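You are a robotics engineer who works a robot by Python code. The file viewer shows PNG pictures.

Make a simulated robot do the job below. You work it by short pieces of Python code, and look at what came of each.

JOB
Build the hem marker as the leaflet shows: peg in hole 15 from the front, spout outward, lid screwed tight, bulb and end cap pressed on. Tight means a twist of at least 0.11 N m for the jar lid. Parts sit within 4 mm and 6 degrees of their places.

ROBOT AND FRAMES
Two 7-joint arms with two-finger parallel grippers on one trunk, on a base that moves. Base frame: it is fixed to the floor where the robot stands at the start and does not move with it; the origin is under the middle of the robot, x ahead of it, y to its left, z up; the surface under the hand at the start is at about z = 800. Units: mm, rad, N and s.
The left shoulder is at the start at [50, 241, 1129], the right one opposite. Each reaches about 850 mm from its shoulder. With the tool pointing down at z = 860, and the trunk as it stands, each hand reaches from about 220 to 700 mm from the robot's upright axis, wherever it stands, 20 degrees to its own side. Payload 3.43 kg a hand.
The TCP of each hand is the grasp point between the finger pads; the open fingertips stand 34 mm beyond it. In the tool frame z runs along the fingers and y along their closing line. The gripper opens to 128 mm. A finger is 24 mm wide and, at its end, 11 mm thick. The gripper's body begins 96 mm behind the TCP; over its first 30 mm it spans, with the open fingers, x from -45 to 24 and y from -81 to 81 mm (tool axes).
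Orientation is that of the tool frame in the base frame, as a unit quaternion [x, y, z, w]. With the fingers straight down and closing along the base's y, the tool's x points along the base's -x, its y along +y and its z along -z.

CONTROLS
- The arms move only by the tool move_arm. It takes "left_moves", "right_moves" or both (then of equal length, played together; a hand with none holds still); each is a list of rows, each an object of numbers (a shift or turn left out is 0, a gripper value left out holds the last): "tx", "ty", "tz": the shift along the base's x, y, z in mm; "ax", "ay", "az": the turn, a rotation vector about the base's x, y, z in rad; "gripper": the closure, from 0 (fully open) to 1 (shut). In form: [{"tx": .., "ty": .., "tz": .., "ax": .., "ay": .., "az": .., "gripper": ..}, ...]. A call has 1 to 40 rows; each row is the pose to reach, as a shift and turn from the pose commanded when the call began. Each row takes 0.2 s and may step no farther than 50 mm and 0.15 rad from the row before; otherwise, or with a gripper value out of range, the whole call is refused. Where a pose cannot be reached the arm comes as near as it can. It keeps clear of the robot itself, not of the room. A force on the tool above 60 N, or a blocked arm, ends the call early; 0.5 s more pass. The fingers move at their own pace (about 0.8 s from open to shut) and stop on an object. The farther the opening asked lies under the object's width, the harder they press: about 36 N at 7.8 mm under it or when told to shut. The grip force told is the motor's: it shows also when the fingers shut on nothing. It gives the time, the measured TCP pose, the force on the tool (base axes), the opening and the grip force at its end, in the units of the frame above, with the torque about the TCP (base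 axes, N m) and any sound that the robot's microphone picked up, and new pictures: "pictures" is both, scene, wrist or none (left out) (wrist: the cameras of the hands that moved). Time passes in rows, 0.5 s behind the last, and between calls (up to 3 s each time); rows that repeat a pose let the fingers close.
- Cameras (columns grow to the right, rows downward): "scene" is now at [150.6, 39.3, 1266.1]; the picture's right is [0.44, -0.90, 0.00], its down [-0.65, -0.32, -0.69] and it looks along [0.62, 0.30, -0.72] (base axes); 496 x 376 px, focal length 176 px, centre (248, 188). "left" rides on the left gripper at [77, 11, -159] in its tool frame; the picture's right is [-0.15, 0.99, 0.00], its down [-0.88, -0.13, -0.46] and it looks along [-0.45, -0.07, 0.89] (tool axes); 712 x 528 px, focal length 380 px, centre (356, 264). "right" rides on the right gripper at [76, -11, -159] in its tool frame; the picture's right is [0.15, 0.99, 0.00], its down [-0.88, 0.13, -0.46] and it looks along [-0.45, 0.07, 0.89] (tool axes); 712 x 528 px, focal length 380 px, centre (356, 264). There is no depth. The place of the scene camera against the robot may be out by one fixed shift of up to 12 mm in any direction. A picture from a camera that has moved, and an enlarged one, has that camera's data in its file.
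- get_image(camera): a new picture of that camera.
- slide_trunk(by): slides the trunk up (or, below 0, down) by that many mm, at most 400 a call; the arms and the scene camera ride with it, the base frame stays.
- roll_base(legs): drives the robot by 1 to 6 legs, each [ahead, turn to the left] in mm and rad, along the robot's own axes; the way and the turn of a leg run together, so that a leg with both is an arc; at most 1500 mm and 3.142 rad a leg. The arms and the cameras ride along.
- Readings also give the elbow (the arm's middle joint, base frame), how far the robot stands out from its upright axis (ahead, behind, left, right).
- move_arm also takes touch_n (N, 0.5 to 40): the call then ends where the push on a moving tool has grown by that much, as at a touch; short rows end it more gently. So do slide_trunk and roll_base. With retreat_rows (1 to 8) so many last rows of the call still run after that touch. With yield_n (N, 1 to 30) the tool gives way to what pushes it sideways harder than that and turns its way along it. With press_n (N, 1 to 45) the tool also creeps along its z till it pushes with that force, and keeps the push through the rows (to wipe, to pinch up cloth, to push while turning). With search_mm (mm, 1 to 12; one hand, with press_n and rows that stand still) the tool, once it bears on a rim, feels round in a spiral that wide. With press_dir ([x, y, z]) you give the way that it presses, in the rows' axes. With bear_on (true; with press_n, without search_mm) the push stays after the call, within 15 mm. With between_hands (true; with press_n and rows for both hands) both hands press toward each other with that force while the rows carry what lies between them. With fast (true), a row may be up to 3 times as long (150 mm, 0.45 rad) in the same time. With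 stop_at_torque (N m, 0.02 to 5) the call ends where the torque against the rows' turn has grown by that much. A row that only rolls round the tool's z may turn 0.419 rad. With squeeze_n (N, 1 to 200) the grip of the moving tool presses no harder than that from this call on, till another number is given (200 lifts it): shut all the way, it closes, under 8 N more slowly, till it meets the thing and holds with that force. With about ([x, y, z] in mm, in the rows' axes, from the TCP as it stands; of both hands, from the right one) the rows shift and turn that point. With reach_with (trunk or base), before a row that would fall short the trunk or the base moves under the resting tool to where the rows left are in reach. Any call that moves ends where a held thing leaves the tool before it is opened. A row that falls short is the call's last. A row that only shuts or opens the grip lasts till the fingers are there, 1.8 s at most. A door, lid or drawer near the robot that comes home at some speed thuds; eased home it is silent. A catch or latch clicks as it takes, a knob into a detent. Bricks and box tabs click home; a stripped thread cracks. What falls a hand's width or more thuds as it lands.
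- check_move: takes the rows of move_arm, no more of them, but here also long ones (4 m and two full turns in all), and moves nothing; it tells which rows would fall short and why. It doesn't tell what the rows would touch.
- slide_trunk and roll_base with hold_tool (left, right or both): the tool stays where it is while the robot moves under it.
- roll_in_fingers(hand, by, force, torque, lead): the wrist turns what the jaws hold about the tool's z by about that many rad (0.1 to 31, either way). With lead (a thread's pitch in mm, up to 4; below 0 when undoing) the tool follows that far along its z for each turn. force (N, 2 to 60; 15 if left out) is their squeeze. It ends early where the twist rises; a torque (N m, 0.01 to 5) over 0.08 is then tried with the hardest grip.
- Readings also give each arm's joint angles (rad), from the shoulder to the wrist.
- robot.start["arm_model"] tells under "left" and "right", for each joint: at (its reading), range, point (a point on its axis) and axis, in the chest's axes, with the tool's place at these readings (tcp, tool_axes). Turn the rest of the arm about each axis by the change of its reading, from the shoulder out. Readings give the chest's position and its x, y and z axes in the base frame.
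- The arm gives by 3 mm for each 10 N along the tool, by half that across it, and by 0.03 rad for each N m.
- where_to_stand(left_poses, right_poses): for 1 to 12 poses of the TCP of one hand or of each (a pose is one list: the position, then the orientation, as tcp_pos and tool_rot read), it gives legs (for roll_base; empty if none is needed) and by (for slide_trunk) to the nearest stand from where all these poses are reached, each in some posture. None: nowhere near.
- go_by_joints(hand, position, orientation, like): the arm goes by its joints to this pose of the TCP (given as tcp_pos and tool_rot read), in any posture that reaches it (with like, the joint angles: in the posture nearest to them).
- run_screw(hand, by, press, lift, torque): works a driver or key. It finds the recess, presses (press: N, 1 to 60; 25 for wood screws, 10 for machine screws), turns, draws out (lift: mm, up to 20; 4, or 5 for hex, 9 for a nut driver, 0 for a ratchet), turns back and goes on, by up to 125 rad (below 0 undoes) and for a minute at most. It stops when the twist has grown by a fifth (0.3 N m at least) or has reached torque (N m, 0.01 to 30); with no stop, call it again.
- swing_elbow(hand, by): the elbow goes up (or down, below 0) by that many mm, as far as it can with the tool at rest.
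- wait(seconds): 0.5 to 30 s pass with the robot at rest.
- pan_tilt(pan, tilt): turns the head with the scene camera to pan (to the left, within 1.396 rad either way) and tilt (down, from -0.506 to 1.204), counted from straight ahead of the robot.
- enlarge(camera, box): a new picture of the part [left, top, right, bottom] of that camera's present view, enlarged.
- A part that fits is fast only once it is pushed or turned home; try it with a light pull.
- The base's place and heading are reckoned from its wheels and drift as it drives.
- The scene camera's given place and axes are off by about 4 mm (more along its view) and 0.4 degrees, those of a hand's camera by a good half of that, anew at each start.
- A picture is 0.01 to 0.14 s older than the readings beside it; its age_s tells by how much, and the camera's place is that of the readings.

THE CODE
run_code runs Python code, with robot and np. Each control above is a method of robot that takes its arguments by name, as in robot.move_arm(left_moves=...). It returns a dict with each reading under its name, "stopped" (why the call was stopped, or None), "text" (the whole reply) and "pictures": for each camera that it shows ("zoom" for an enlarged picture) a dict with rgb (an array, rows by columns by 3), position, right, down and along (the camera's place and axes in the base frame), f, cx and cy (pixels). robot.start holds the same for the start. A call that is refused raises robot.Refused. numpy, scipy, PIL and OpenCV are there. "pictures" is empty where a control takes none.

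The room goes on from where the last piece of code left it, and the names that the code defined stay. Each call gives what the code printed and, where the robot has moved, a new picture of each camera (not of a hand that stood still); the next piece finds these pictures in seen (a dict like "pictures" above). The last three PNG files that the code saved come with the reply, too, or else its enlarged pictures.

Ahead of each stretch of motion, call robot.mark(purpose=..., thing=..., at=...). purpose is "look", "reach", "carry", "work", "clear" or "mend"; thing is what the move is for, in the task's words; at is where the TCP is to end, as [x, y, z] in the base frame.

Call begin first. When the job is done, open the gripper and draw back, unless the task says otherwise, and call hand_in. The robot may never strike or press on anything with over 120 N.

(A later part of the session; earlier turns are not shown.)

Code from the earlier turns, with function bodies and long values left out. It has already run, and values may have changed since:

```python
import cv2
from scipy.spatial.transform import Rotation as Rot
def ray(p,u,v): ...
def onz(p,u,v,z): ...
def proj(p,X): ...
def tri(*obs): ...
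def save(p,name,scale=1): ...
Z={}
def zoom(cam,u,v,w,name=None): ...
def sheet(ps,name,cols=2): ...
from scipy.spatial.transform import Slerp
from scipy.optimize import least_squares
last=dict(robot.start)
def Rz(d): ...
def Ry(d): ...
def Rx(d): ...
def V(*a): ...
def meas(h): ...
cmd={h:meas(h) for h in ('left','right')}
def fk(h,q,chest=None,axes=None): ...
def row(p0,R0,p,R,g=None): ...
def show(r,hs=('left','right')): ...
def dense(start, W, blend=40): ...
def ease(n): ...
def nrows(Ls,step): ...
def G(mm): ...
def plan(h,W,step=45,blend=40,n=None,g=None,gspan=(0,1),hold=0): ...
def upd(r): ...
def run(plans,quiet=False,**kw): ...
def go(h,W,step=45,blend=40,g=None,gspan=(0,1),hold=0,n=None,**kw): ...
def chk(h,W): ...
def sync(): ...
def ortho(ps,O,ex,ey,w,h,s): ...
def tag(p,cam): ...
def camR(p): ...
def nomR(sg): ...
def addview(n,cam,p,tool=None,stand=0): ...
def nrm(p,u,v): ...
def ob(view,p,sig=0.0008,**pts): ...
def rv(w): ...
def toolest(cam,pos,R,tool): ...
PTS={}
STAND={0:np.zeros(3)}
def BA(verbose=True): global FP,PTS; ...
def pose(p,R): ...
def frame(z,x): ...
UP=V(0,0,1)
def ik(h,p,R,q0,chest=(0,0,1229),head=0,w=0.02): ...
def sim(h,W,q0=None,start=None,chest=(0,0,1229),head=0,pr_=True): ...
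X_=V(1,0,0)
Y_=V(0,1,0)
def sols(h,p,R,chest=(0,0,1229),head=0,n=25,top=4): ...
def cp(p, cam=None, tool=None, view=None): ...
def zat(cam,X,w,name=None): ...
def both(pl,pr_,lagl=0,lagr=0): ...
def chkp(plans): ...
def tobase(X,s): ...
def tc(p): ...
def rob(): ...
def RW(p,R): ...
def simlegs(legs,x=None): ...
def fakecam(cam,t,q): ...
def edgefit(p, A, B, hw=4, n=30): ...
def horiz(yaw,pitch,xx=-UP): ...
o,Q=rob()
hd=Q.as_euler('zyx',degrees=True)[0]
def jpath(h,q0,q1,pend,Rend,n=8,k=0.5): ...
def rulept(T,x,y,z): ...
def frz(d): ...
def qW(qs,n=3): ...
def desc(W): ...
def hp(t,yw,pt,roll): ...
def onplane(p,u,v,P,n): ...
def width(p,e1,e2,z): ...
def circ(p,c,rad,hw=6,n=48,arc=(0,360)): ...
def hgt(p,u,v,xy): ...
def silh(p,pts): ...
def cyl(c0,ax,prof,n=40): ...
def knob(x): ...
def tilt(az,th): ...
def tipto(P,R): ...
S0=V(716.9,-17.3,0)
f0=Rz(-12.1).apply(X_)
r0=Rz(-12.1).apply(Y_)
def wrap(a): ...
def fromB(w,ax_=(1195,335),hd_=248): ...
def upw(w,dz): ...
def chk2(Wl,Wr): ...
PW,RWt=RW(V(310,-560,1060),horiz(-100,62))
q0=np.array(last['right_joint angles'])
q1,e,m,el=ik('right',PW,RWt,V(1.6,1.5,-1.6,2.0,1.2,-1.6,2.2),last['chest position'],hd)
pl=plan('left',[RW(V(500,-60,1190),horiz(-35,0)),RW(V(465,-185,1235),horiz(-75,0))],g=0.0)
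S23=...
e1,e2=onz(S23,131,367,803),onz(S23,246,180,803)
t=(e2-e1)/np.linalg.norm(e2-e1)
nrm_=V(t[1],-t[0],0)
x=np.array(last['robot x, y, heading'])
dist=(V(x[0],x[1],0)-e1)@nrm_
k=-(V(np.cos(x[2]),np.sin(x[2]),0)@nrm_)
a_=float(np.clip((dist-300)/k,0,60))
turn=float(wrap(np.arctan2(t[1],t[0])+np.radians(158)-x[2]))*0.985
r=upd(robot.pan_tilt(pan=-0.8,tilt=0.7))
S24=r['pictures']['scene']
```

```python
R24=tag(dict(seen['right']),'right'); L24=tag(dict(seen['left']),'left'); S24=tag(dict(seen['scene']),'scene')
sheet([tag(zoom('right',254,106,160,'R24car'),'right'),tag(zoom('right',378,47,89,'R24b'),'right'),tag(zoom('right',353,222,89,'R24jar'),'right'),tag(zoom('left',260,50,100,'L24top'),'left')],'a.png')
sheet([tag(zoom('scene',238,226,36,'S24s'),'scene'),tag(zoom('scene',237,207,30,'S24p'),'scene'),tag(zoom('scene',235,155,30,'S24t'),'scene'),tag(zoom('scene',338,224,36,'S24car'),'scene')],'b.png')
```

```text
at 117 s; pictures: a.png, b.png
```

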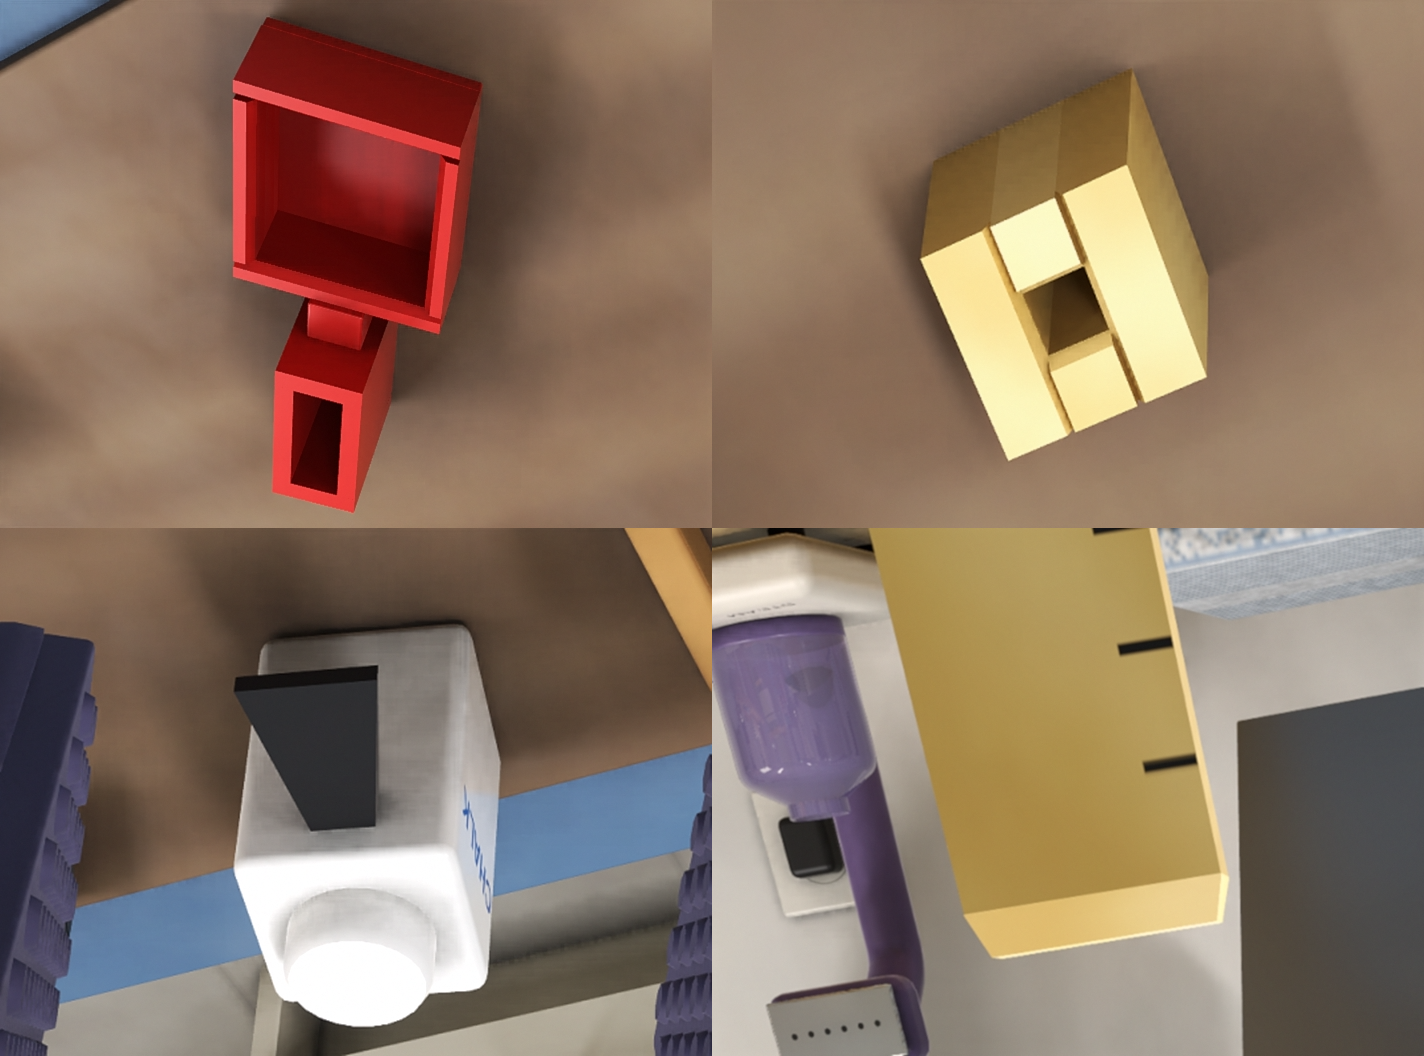

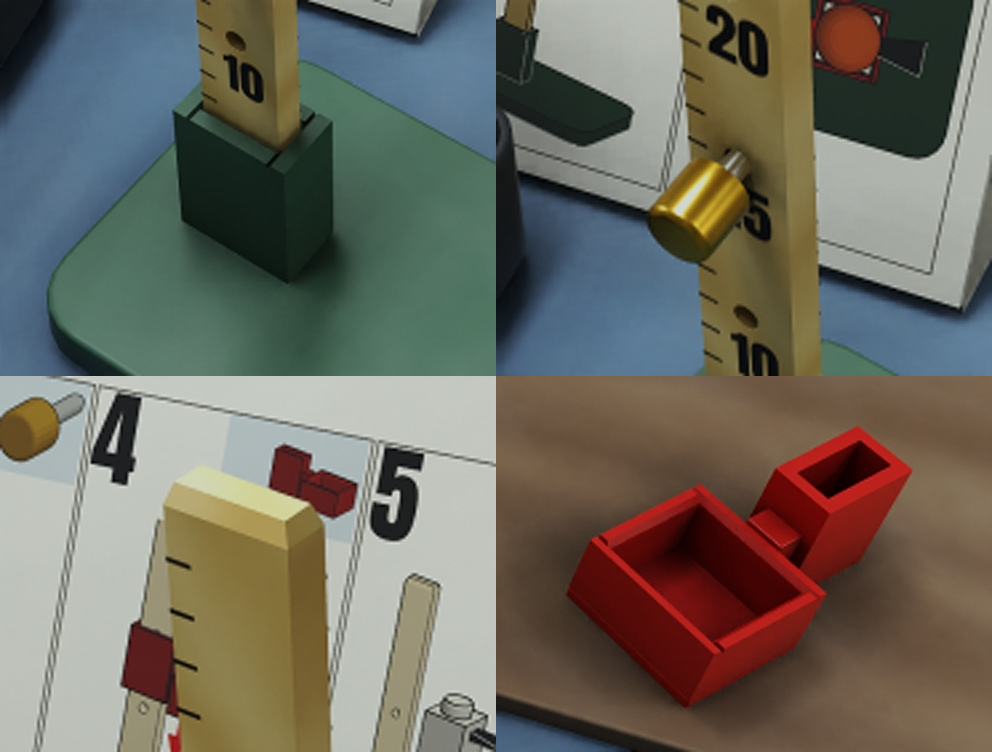

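```python
addview('R24','right',R24,R24['tool'],stand=4); addview('L24','left',L24,L24['tool'],stand=4); addview('S24','scene',S24,None,stand=4)
ob('R24',Z['R24car'],c2=(233,81),c3=(461,149),c0=(440,334),c1=(233,277),s2=(275,371),s3=(362,393),s0=(354,513),s1=(273,492))
ob('R24',Z['R24b'],b2=(209,259),b0=(495,377),b1=(297,460)); ob('R24',Z['R24jar'],sp1=(235,162),sp0=(378,151),neck=(359,455))
ob('L24',Z['L24top'],tcR=(253,387),tcL=(507,345),ttR=(285,430),ttL=(505,393))
ob('S24',Z['S24s'],k3=(174,112),k2=(283,173),k1=(333,120),kb3=(181,219),kb2=(289,283),kb1=(333,231))
ob('S24',Z['S24t'],tcL=(164,129),tcR=(287,173),ttL=(176,104),ttR=(283,143))
ob('S24',Z['S24car'],c3=(94,165),c0=(203,108),c1=(330,219),c2=(216,281),s3=(281,92),s0=(364,50),s1=(416,94),s2=(336,139))
STAND[4]=V(45,75,-75)
for k,(dr,z) in dict(tcR=(13,1149),tcL=(-13,1149),ttR=(11.5,1154),ttL=(-11.5,1154)).items(): PTS[k]=S0+f0*5+r0*dr+UP*z
BA(False); BA()
T4=lambda k: tobase(PTS[k] if isinstance(k,str) else k,4)
dA=-np.degrees(STAND[4][2]/1000); ang=-12.1+dA; fdir=Rz(ang).apply(X_); rdir=Rz(ang).apply(Y_); AZ=ang+90; RH=frame(-fdir,-UP)
SO=np.mean([T4(k) for k in ('k0','k1','k2','k3')],0); print('SO',SO,ang)
for k in ('tcR','tcL','ttR','ttL'): print(k,frz(T4(k)-SO))
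cup=np.mean([T4(k) for k in ('c0','c1','c2','c3')],0); slv=np.mean([T4(k) for k in ('s0','s1','s2','s3')],0); d=cup-slv
d2=T4('c2')+T4('c3')-T4('s0')-T4('s1'); azs=np.degrees(np.arctan2(d2[1],d2[0])); print(cup,slv,np.linalg.norm(d[:2]),azs)
sp=cp(Z['S24p'],view='S24'); h10=onplane(sp,249.5,316,SO+fdir*5,fdir); hm=h10+UP*50; print(frz(h10-SO))
pts=[(153,218),(159,203),(197,160),(215,160),(240,180),(250,203),(246,218),(215,254),(196,262),(170,250)]
for yw in (0,0.04,-0.04):
    s=least_squares(lambda x:[cv2.pointPolygonTest(silh(sp,knob([*x,yw])),(float(u),float(v)),True) for u,v in pts],[11,-0.08],diff_step=1e-2); print(yw,s.x,np.abs(s.fun).max())
```

```text
cost 59.63490247948843 n 428 CAL {'left': array([-4.897,  1.103,  1.786,  0.766,  4.547,  0.3  ]), 'right': array([-0.866, -0.065,  1.716,  0.133,  0.235, -1.435]), 'scene': array([ 0.261, -3.894,  2.625, -3.094,  0.96 , -2.668])} finger [11.719  0.703 34.011] stands {0: array([0., 0., 0.]), 1: array([ -0.286,  -3.718, -15.157]), 2: array([ 1.798, -5.952, -8.344]), 3: array([ 59.309,  85.743, -72.455]), 4: array([  44.461,  106.891, -120.468])}
big [('L1', 'rf0', array([-2.5,  1.2])), ('R4', 'b0', array([ 3.9, -2.3]))] fin 1.0760503556717786
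{'L0': array([ 0.4,  0.2,  0.1, -0. , -0.3, -1. ]), 'R0': array([0., 0., 0., 0., 0., 0.]), 'L1': array([-0.2,  0.1, -0.1,  0.1,  0.6,  0.4]), 'R1': array([ 0.1, -0.1,  0. , -0.3, -0.1,  0.5]), 'R2': array([-0.3,  0.2,  0.1,  0.7,  0.8, -0.2]), 'L2': array([-0.5, -0.2, -0.1,  0.1,  0.2,  0.2]), 'L3': array([ 0.5,  0. ,  0.3, -0.2, -0.2,  0.7]), 'R3': array([ 0.1, -0.2, -0.2, -0.6, -0.2, -0.2]), 'R4': array([ 0. , -0. , -0.1,  0. , -0. , -0. ]), 'R5': array([ 0. , -0. ,  0.3, -0.2, -0.3, -0. ]), 'R11': array([ 0. ,  0.6, -0.2,  0.4, -0. , -0.1]), 'S9': array([ 0. , -0.4, -0. , -0.9, -0.2,  0.8]), 'R21': array([-0.1, -0.1, -0. ,  0. ,  0.1, -0.1]), 'R24': array([ 0.2, -0.2, -0.2, -0.3, -0.3,  0.1]), 'L24': array([-0. , -0.1,  0.2, -0. ,  0.1,  0.1]), 'S24': array([-0.2,  0.4,  0. ,  0.7,  0.4, -0.9])}
SO [ 699.42  -126.081  864.025] -5.197700262826593
tcR [  5.1   12.38 284.91]
tcL [  5.3  -13.41 284.87]
ttR [  3.49  10.51 289.07]
ttL [  3.3  -12.1  288.99]
[507.601 194.409 833.598] [466.568 220.893 849.62 ] 48.83772238978306 -32.74159509067525
[ 5.   -0.34 35.51]
0 [11.234 -0.202] 2.7574946625564594
0.04 [11.921 -0.133] 2.640009278146566
-0.04 [10.74  -0.266] 4.041026112028384
at 117 s; pictures: none, as the robot has not moved
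```

```python
MAT=807.8; TH=26
ua=Rz(azs).apply(X_); RS=tilt(azs,TH); gp=V(cup[0],cup[1],MAT+8)-ua*4; GS=tipto(gp,RS)
W=[upw(GS,110),upw(GS,40)]
pl=plan('right',W,g=G(68),blend=60)
if chkp({'right':pl}):
    robot.mark(purpose='reach',thing='slider',at=GS[0].round().tolist())
    r=run({'right':pl})
    p=zat('right',(cup+slv)/2,260,'R25'); c=cp(p)
    im=np.asarray(p['rgb']).astype(np.uint8).copy()
    for k in ('c0','c1','c2','c3','s0','s1','s2','s3'): print(k,proj(c,T4(k)).round(1))
    save(p,'a.png')
```

```text
7 every row is in reach
t 119.6 stopped None
right [516.1, 187.0, 886.9] [0.935, -0.275, -0.216, -0.062] F [0.7, -0.9, -0.4] M [0.02, -0.03, -0.01] open 68.5 grip 0.0 q [0.604, 1.887, -1.319, 2.063, 1.061, -1.134, 2.379] elb [623.7, 352.8, 1298.1]
chest [1151.3, 229.2, 1231.6] base [1149.4, 229.6, -1.821]
>> right joints allow a turn about the tool's z of: [0.698, -6.283]
>> stops so far: 3
c0 [458.3 246.3]
c1 [257.8 218.5]
c2 [267.7  53.9]
c3 [504.7  88.4]
s0 [370.4 405. ]
s1 [294.9 395. ]
s2 [305.1 307.4]
s3 [390.9 317.8]
at 120 s; pictures: scene, right, left, a.png
```

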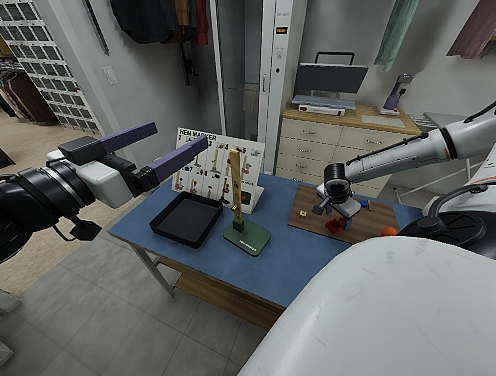

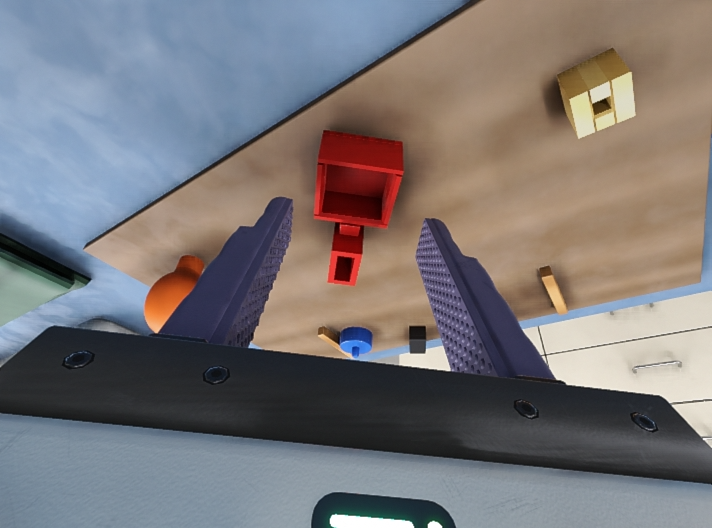

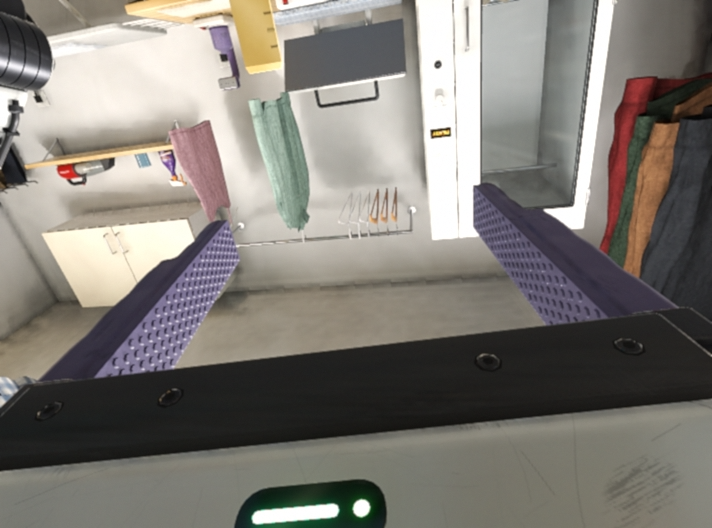

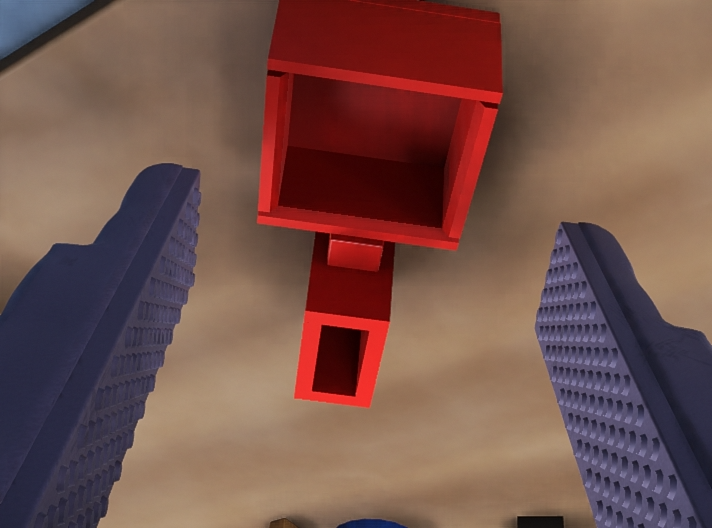

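```python
tag(zoom('right',375,335,130,'R25lid'),'right')
robot.mark(purpose='reach',thing='slider',at=GS[0].round().tolist())
r=run({'right':[(GS[0]+UP*dz,RS,None) for dz in (26,8,0)]})
a1=zat('right',(cup+slv)/2,300,'R26a')
c=cp(a1); print([proj(c,T4(k)).round() for k in ('c2','c3','s0','s1')])
red=np.asarray(a1['rgb']).astype(int); m=(red[...,0]>90)&(red[...,0]>2*red[...,1]); uv=proj(c,cup).astype(int); print('red at cup',m[uv[1],uv[0]])
if m[uv[1],uv[0]]:
    r=run({'right':[(GS[0],RS,1.0)]*2}); a2=zat('right',(cup+slv)/2,300,'R26')
    sheet([a1,a2],'a.png')
```

```text
t 120.6 stopped None
right [519.0, 188.5, 846.0] [0.935, -0.275, -0.216, -0.062] F [0.5, 0.5, 0.2] M [-0.01, -0.02, -0.02] open 68.5 grip 0.0 q [0.564, 1.798, -1.375, 2.0, 0.979, -1.08, 2.45] elb [613.1, 339.5, 1276.1]
chest [1151.5, 229.2, 1231.6] base [1149.4, 229.6, -1.821]
>> right joints allow a turn about the tool's z of: [0.524, -5.585]
>> stops so far: 3
[array([271.,  83.]), array([504., 114.]), array([372., 380.]), array([300., 371.])]
red at cup False
at 121 s; pictures: scene, right, left, 332_zoom.png, 335_zoom.png
```

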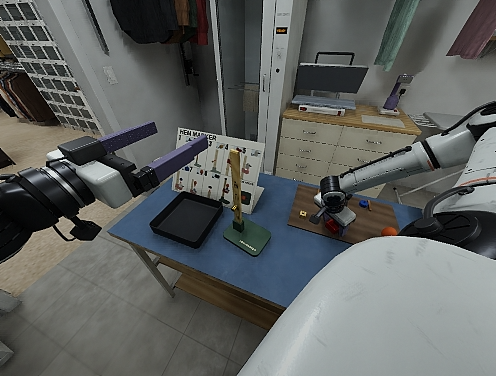

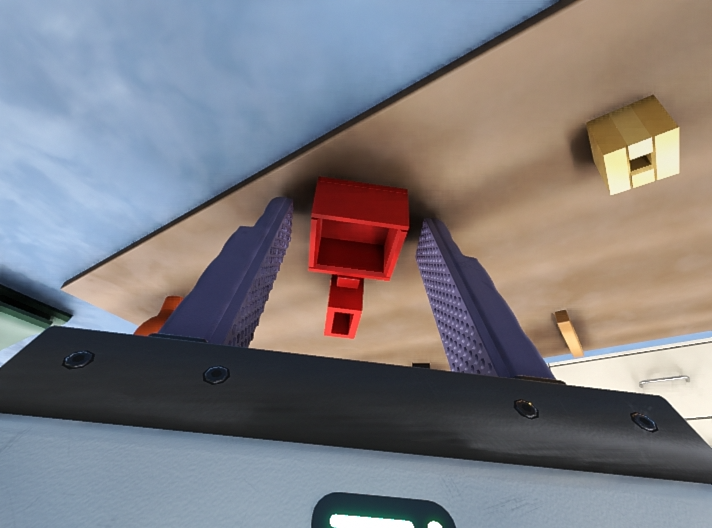

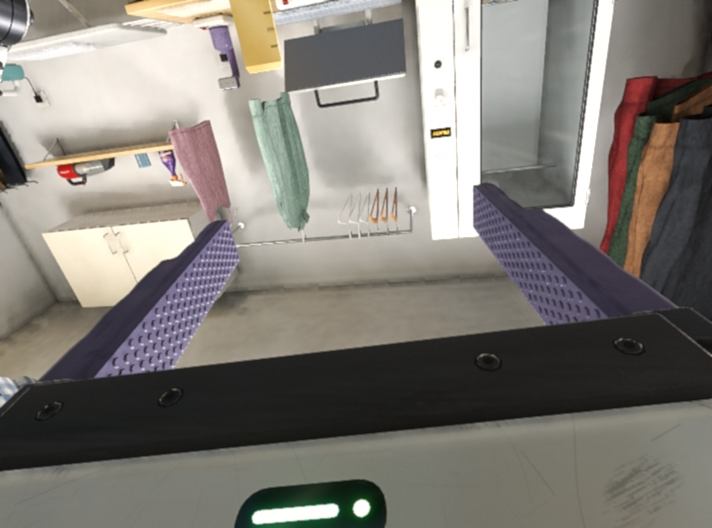

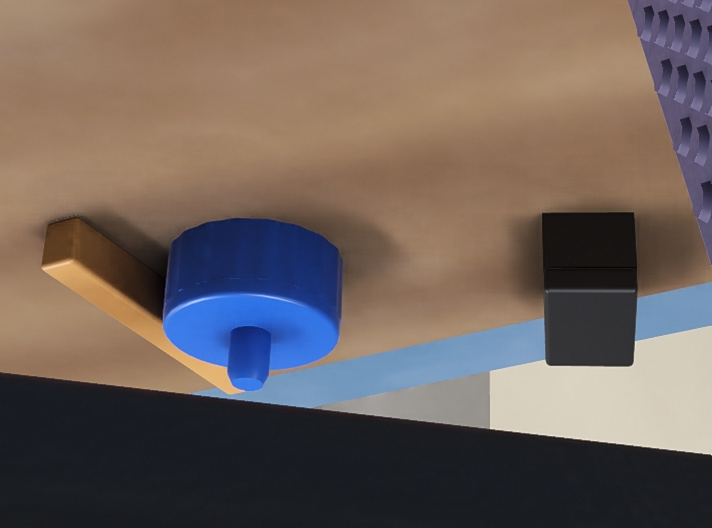

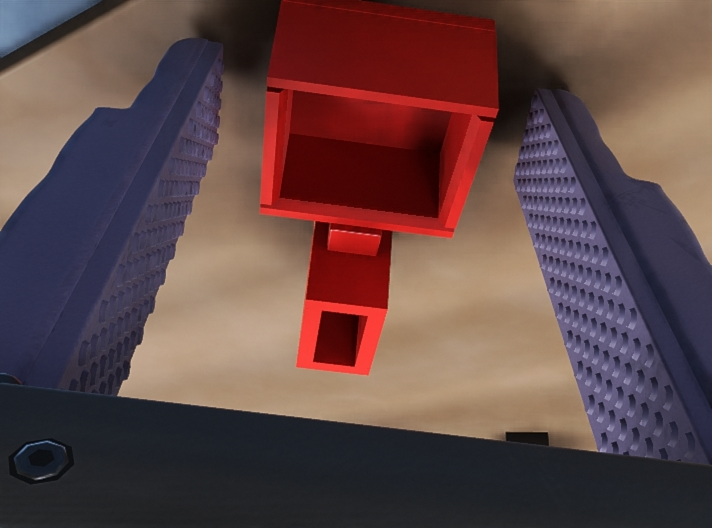

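```python
r=run({'right':[(GS[0],RS,1.0)]*2}); a2=zat('right',(cup+slv)/2-UP*8,260,'R26')
robot.mark(purpose='carry',thing='slider',at=(SO+rdir*60+UP*127).round().tolist())
r=run({'right':[(GS[0]+UP*dz,RS,None) for dz in (8,35,60)]})
a3=zat('right',(cup+slv)/2+UP*52,260,'R27'); sheet([a2,a3],'a.png')
```

```text
t 122.0 stopped None
right [518.9, 188.6, 845.6] [0.935, -0.275, -0.216, -0.062] F [-0.6, -0.1, 0.9] M [0.0, 0.0, 0.0] open 44.5 grip 35.6 q [0.562, 1.796, -1.375, 1.998, 0.979, -1.08, 2.45] elb [613.1, 339.5, 1276.1]
chest [1151.4, 229.2, 1231.6] base [1149.4, 229.6, -1.821]
>> right joints allow a turn about the tool's z of: [0.524, -5.585]
>> stops so far: 3
t 123.1 stopped None
right [517.0, 187.7, 905.3] [0.935, -0.276, -0.215, -0.063] F [-0.5, -0.8, -0.9] M [-0.03, -0.01, 0.03] open 44.5 grip 36.3 q [0.639, 1.937, -1.302, 2.094, 1.107, -1.164, 2.335] elb [629.7, 362.8, 1308.6]
chest [1150.6, 229.3, 1230.8] base [1149.4, 229.6, -1.821]
>> right joints allow a turn about the tool's z of: [0.698, -6.109]
>> stops so far: 3
at 123 s; pictures: scene, right, left, a.png
```

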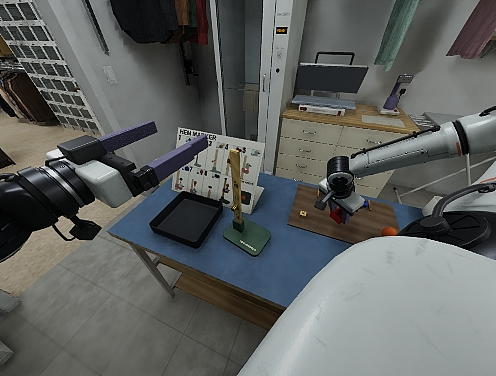

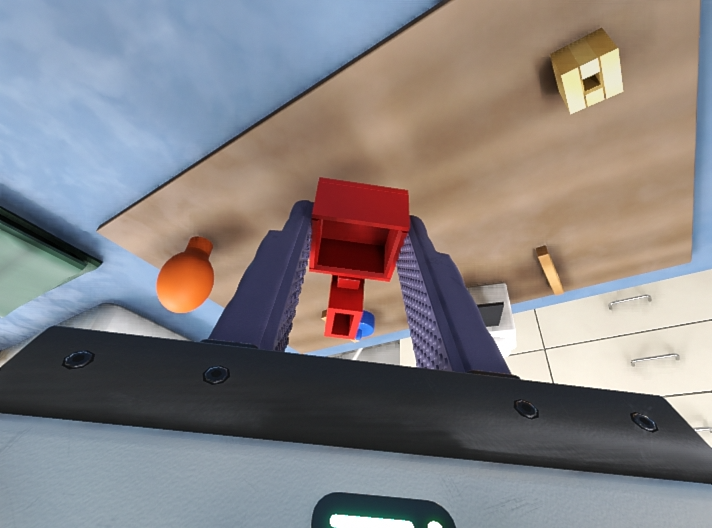

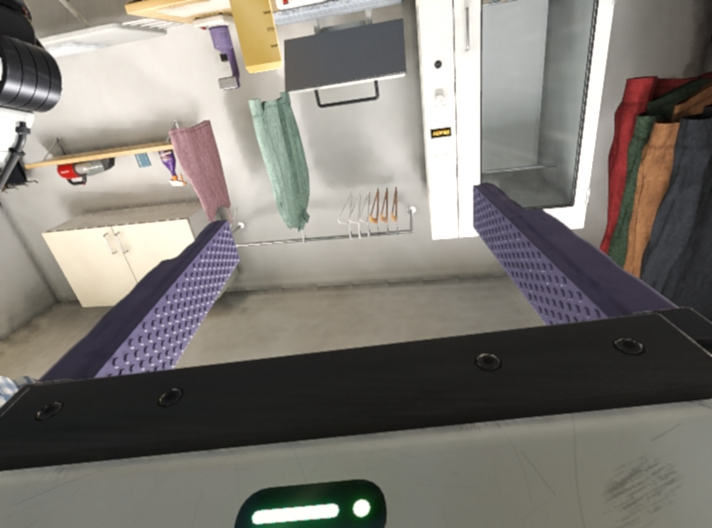

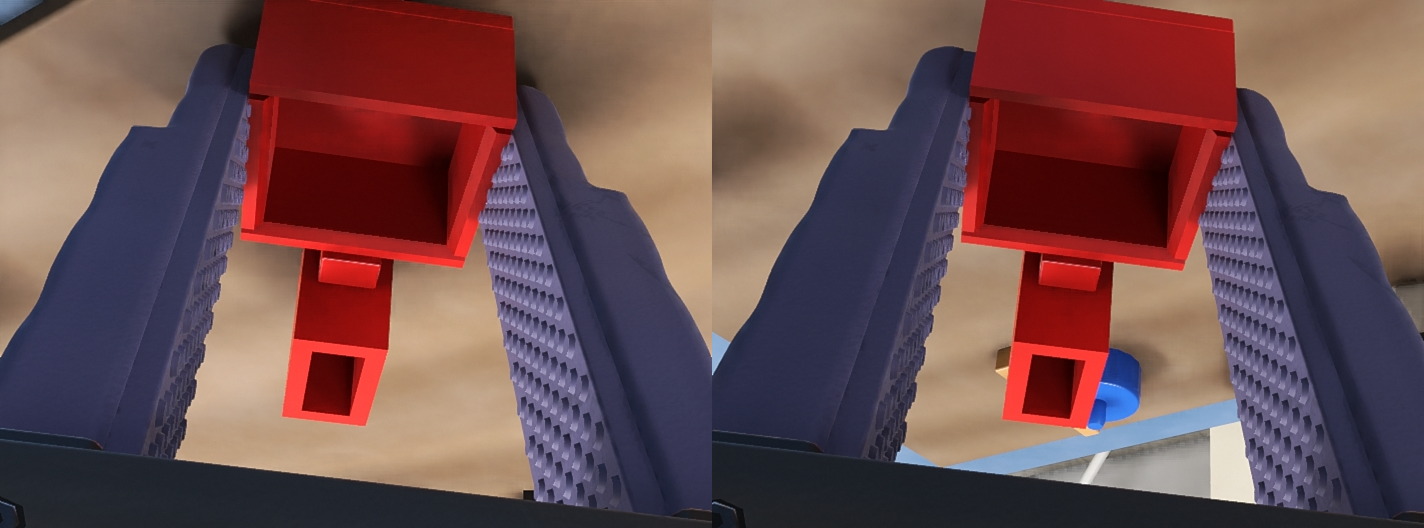

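```python
c=cp(Z['R26']); sp_=np.array([onz(c,*uv,849.6) for uv in ((366,426),(282,416),(293,338),(388,350))]); cp_=np.array([onz(c,*uv,833.6) for uv in ((462,268),(240,240),(249,85),(517,121))])
d=cp_.mean(0)-sp_.mean(0); az_=np.degrees(np.arctan2(d[1],d[0])); print(sp_.mean(0),cp_.mean(0),az_,np.linalg.norm(d[:2]),np.linalg.norm(cp_[2]-cp_[3]))
T=c['T']; sb=sp_.mean(0).copy(); sb[2]=MAT
SLB=T[1].T@(sb-T[0]); RSL=Rot.from_matrix(T[1]).inv()*Rz(az_); print(SLB,np.degrees((RSL.inv()*RS.inv()*Rz(azs)).as_rotvec()))
RT=Rz(AZ)*RSL.inv()
TOP=(T4('tcR')+T4('tcL'))/2-fdir*5; TOP[2]=1153.2; print(TOP)
tg=TOP+UP*8-RT.apply(SLB)
mid=Slerp([0,1],Rot.concatenate([RS,RT]))
W=[(V(580,110,1100),mid(0.5)),(tg+UP*40+rdir*25,RT),(tg,RT)]
pl=plan('right',W,blend=70,step=44)
fine=[(tg-UP*dz,RT,None) for dz in (50,100,150,210)]
for x in pl[-9:]: print(frz(x[0]+x[1].apply(SLB)-TOP))
if chkp({'right':pl+fine}):
    robot.mark(purpose='carry',thing='slider',at=(tg-UP*208).round().tolist())
    r=run({'right':pl})
    sheet([zat('left',TOP+UP*15+rdir*22,150,'L28'),zat('scene',TOP+UP*15+rdir*15,50,'S28'),zat('right',TOP-UP*60,300,'R28'),zat('right',hm+fdir*5,100,'R28p')],'a.png')
```

```text
[468.645 220.723 849.6  ] [508.819 194.701 833.6  ] -32.93176151203757 47.864929835278204 45.10196799118693
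[-36.64   -0.289  60.022] [-0.127 -0.011  0.107]
[ 699.575 -126.614 1153.2  ]
[-145.54  146.11  -55.49]
[-122.28  123.75  -38.19]
[-98.44 102.15 -20.89]
[-74.13  81.4   -3.58]
[-49.46  61.55  13.72]
[-24.55  42.63  31.03]
[-3.27 23.94 40.39]
[ 0.    7.82 20.51]
[0. 0. 8.]
23 every row is in reach
t 127.4 stopped None
right [706.2, -67.5, 1199.9] [0.72, 0.657, -0.165, 0.151] F [0.3, 0.3, -1.4] M [0.0, 0.0, 0.01] open 44.5 grip 36.1 q [0.255, 2.026, 0.148, 2.126, 1.99, -1.25, 0.419] elb [641.0, 324.1, 1374.7]
chest [1151.2, 228.1, 1232.5] base [1149.4, 229.6, -1.821]
>> right joints allow a turn about the tool's z of: [2.967, -3.491]
>> stops so far: 3
at 127 s; pictures: scene, right, a.png
```

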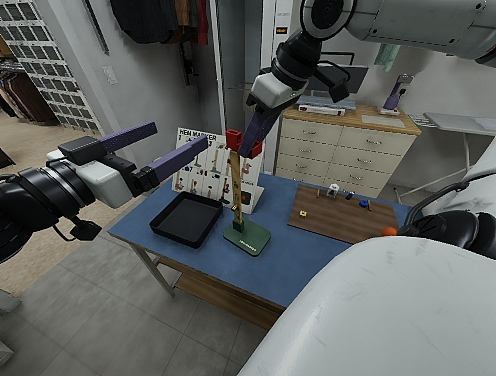

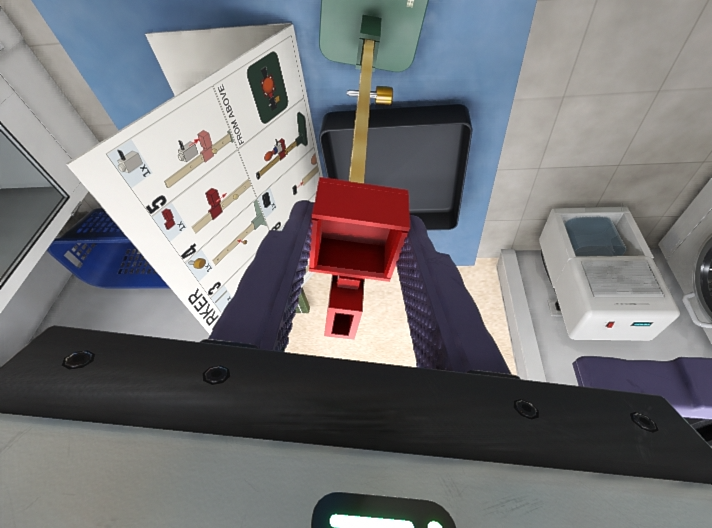

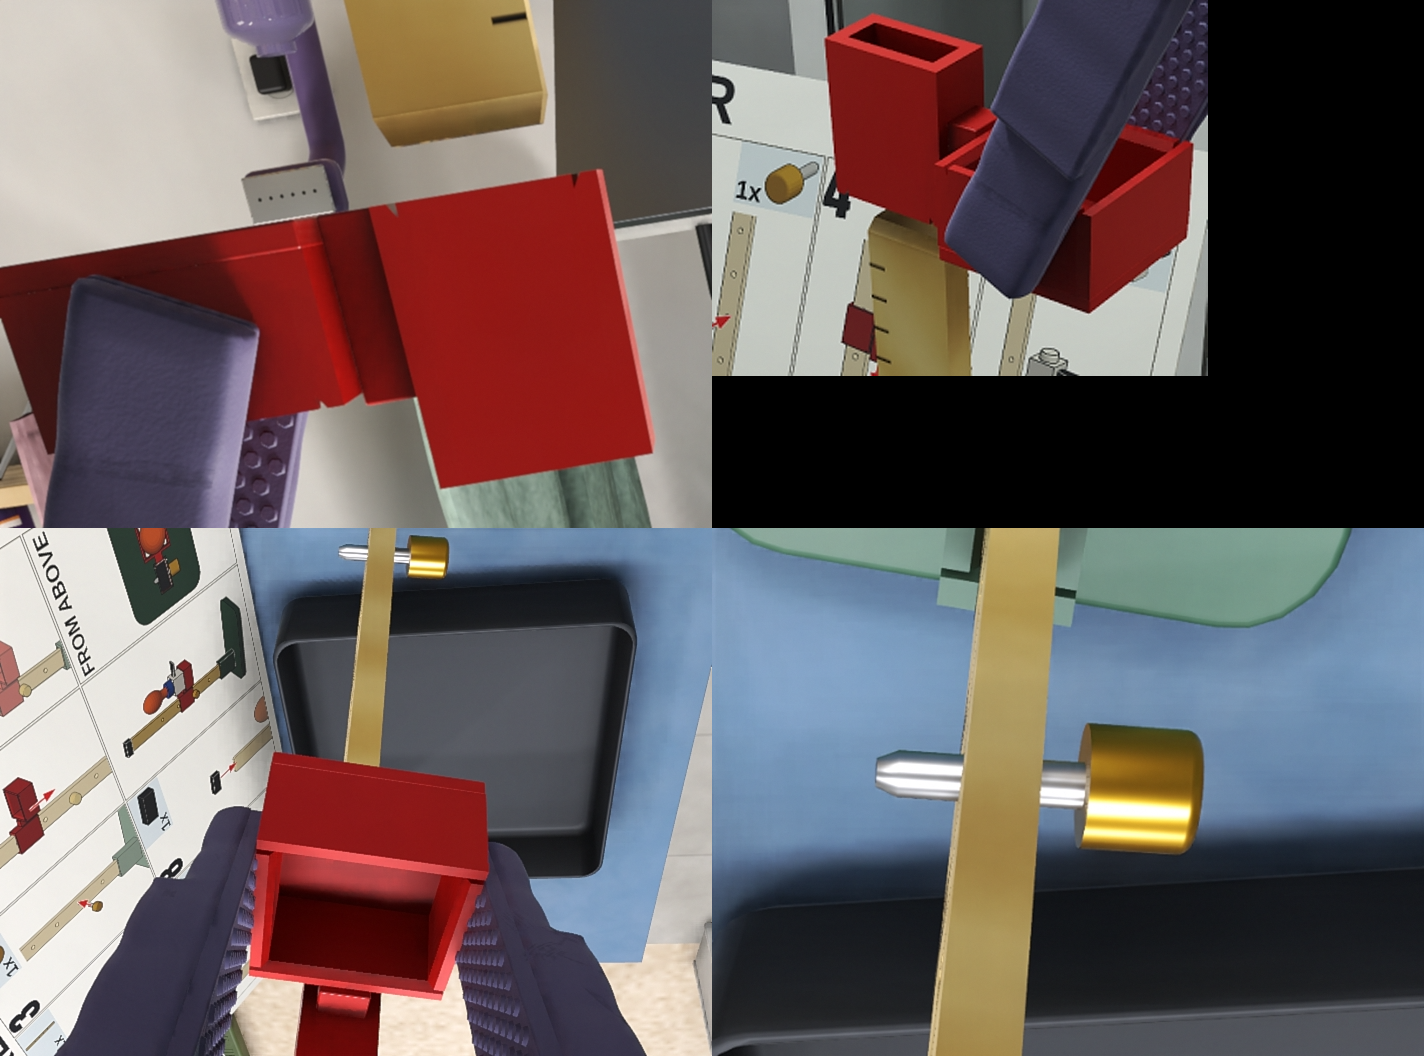

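```python
l_,s_,r_=cp(Z['L28']),cp(Z['S28']),cp(Z['R28'])
tL_,e=tri((l_,543,92),(s_,157,231)); tR_,e2=tri((l_,375,120),(s_,232,257)); rc=(tL_+tR_)/2-fdir*5; print(rc,e,e2)
for nm_,a_,b_ in (('topL',(651,454),(113,40)),('topR',(440,489),(224,72)),('botL',(598,171),(127,191))):
    X,e=tri((l_,*a_),(s_,*b_)); print(nm_,frz(X-rc),e)
rc=(onplane(l_,543,92,TOP+fdir*5,fdir)+onplane(l_,375,120,TOP+fdir*5,fdir))/2-fdir*5
for uv in ((598,171),(369,209),(651,454),(440,489)): print(frz(onplane(l_,*uv,TOP+fdir*9.4,fdir)-rc))
print('rule edge',frz(onplane(l_,343,0,TOP+fdir*5,fdir)-rc),frz(onplane(l_,375,120,TOP+fdir*5,fdir)-rc))
T=r_['T']; sbw=rulept(T,*SLB); print('by kinematics',frz(sbw-TOP))
ea=edgefit(Z['R28'],(369,10),(346,228),hw=3); eb=edgefit(Z['R28'],(395,10),(379,230),hw=3)
for i in (0,1): print('rule side',frz(onplane(r_,*ea[i],TOP+rdir*13,rdir)-sbw),frz(onplane(r_,*eb[i],TOP+rdir*13,rdir)-sbw))
print('slider tilt',np.degrees((Rot.from_matrix(T[1])*RSL*Rz(AZ).inv()).as_rotvec()))
```

```text
[ 700.621 -126.997 1149.3  ] [0.1, 0.1] [0.2, 0.2]
topL [  9.89 -18.48  53.4 ] [0.3, 0.3]
topR [ 9.25 16.2  53.5 ] [0.3, 0.3]
botL [  9.03 -18.86  11.6 ] [0.1, 0.1]
[  9.4  -18.92  11.72]
[ 9.4  16.35 11.78]
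[  9.4  -18.41  53.6 ]
[ 9.4  16.34 53.53]
rule edge [  5.    13.21 -15.89] [ 5.   12.87  0.04]
by kinematics [0.41 0.47 8.62]
rule side [  -6.26   12.53 -199.74] [   4.57   12.53 -203.05]
rule side [ -5.91  12.53 -69.85] [  5.07  12.53 -71.23]
slider tilt [ 0.025  0.14  -0.104]
at 127 s; pictures: none, as the robot has not moved
```

```python
p1=cmd['right'][0]+rdir*1.2-fdir*0.3
robot.mark(purpose='carry',thing='slider',at=(p1-UP*208).round().tolist())
pl=[(p1-UP*d,RT,None) for d in (3,8,13,18,23,28,33,38,43,48,53,58)]
r=run({'right':pl},touch_n=6)
sheet([zat('left',TOP-UP*10+rdir*22,150,'L29'),zat('scene',TOP-UP*30+rdir*15,60,'S29')],'a.png')
```

```text
t 130.2 stopped None
right [706.1, -65.8, 1142.0] [0.72, 0.657, -0.166, 0.15] F [0.4, -0.2, 0.1] M [0.05, -0.04, 0.01] open 44.5 grip 35.4 q [0.293, 1.951, -0.026, 2.232, 1.826, -1.155, 0.482] elb [629.2, 325.5, 1347.1]
chest [1151.9, 227.9, 1231.8] base [1149.4, 229.6, -1.821]
>> right joints allow a turn about the tool's z of: [2.967, -3.491]
>> stops so far: 3
at 130 s; pictures: scene, right, left, a.png
```

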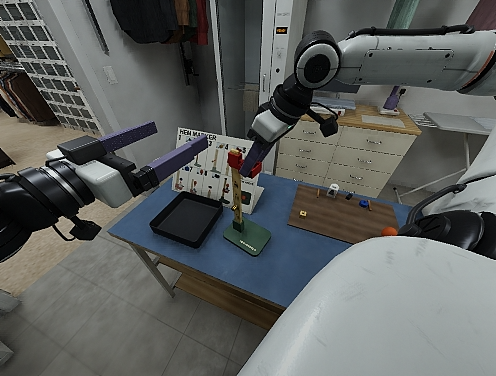

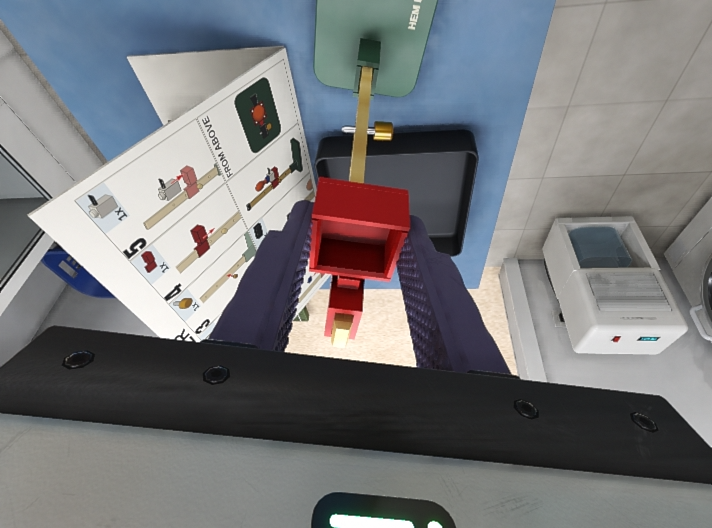

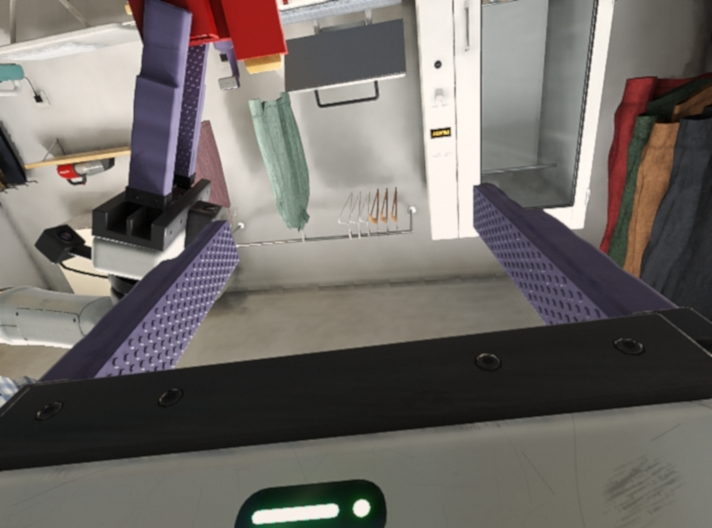

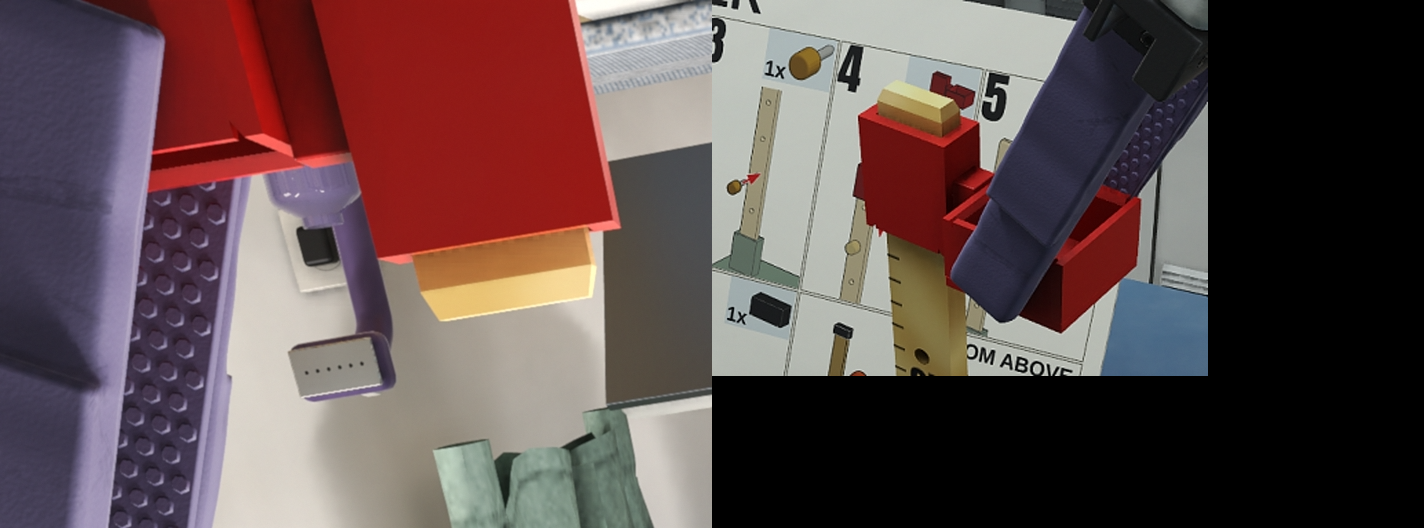

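```python
p2=cmd['right'][0].copy(); n=30
pr2=[(p2-UP*140*(i+1)/n-fdir*0.3*(i+1)/n,RT,None) for i in range(n)]
LO=V(SO[0],SO[1],1062)+fdir*160+rdir*15
pl2=plan('left',[(LO,RH)],n=n)
B={'left':pl2,'right':pr2}
if chkp(B):
    r=run(B,touch_n=6)
    sheet([zat('left',hm+UP*15+rdir*22,130,'L30'),zat('scene',hm+UP*15+rdir*15,42,'S30'),zat('right',hm+UP*10,200,'R30')],'a.png')
```

```text
30 every row is in reach
t 138.8 stopped None
left [859.3, -127.0, 1063.6] [-0.706, 0.032, 0.707, 0.032] F [0.5, 0.1, -0.3] M [0.02, -0.03, 0.03] open 127.5 grip 0.1 q [1.012, 0.354, -1.473, 1.756, -0.183, 0.033, 1.222] elb [1395.1, -148.0, 1073.5]
right [704.5, -65.9, 1002.6] [0.72, 0.657, -0.166, 0.15] F [0.0, -0.5, -0.5] M [0.01, 0.0, -0.01] open 44.5 grip 36.4 q [0.164, 1.782, -0.339, 2.325, 1.325, -0.929, 0.663] elb [609.3, 308.6, 1296.4]
chest [1151.9, 227.9, 1231.8] base [1149.4, 229.6, -1.821]
>> left joints allow a turn about the tool's z of: [5.411, -3.316]
>> right joints allow a turn about the tool's z of: [2.269, -4.189]
>> stops so far: 3
at 139 s; pictures: scene, right, left, a.png
```

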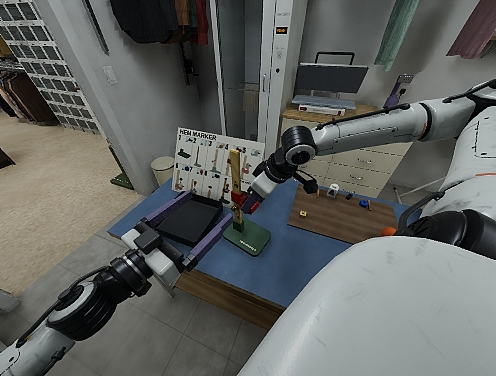

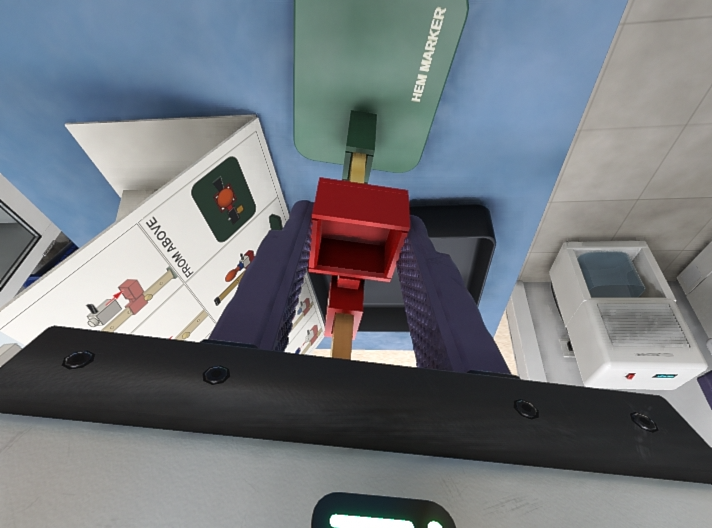

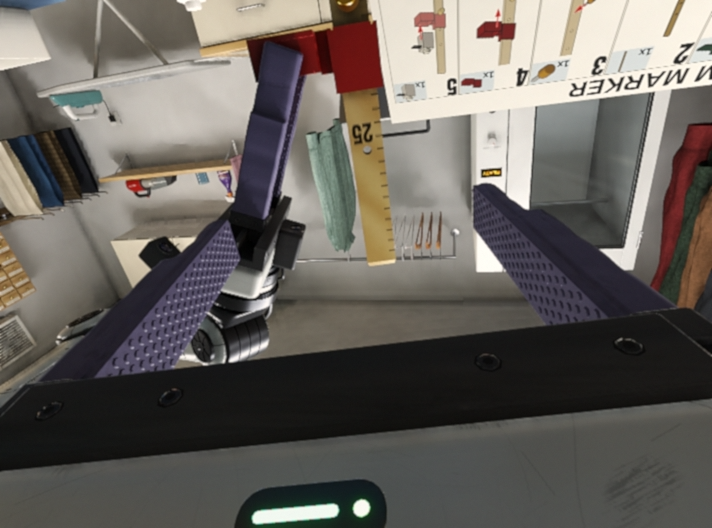

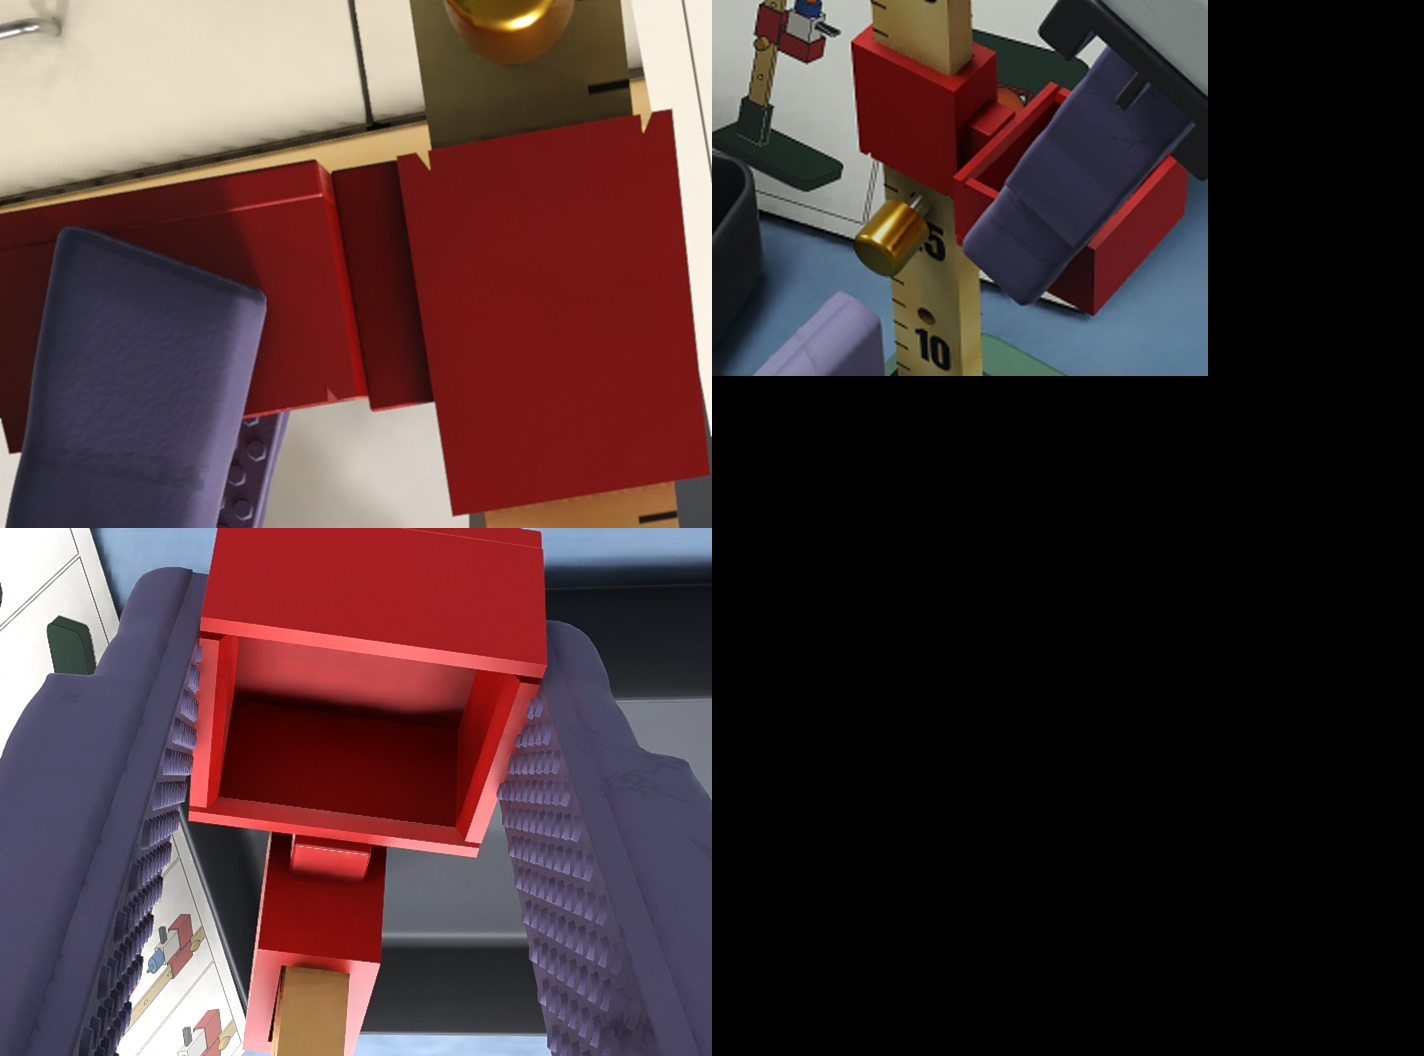

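```python
p3=cmd['right'][0].copy(); z30=last['right_tcp_pos'][2]
r=run({'right':[(p3-UP*d,RT,None) for d in (4,7,9.5,11.5,13,14.5)]},touch_n=3.5); print(z30-r['right_tcp_pos'][2])
sheet([zat('left',hm+UP*15+rdir*10,130,'L31'),zat('scene',hm+UP*15+rdir*15,36,'S31')],'a.png')
```

```text
t 140.6 stopped stopped in row 6 (right hand): the force on the tool changed by as much as was asked; the commanded pose now lies on the row's line, as far along as the tool got
right [704.7, -66.7, 990.6] [0.719, 0.657, -0.169, 0.153] F [0.3, -0.4, 1.2] M [0.0, 0.0, 0.0] open 44.5 grip 36.2 q [0.147, 1.761, -0.356, 2.323, 1.274, -0.915, 0.681] elb [606.5, 306.4, 1286.1]
chest [1151.9, 227.9, 1231.8] base [1149.4, 229.6, -1.821]
>> right joints allow a turn about the tool's z of: [2.269, -4.538]
>> stops so far: 3
>> stopped in row 6 (right hand): the force on the tool changed by as much as was asked; the commanded pose now lies on the row's line, as far along as the tool got
12.0
at 141 s; pictures: scene, right, left, a.png
```

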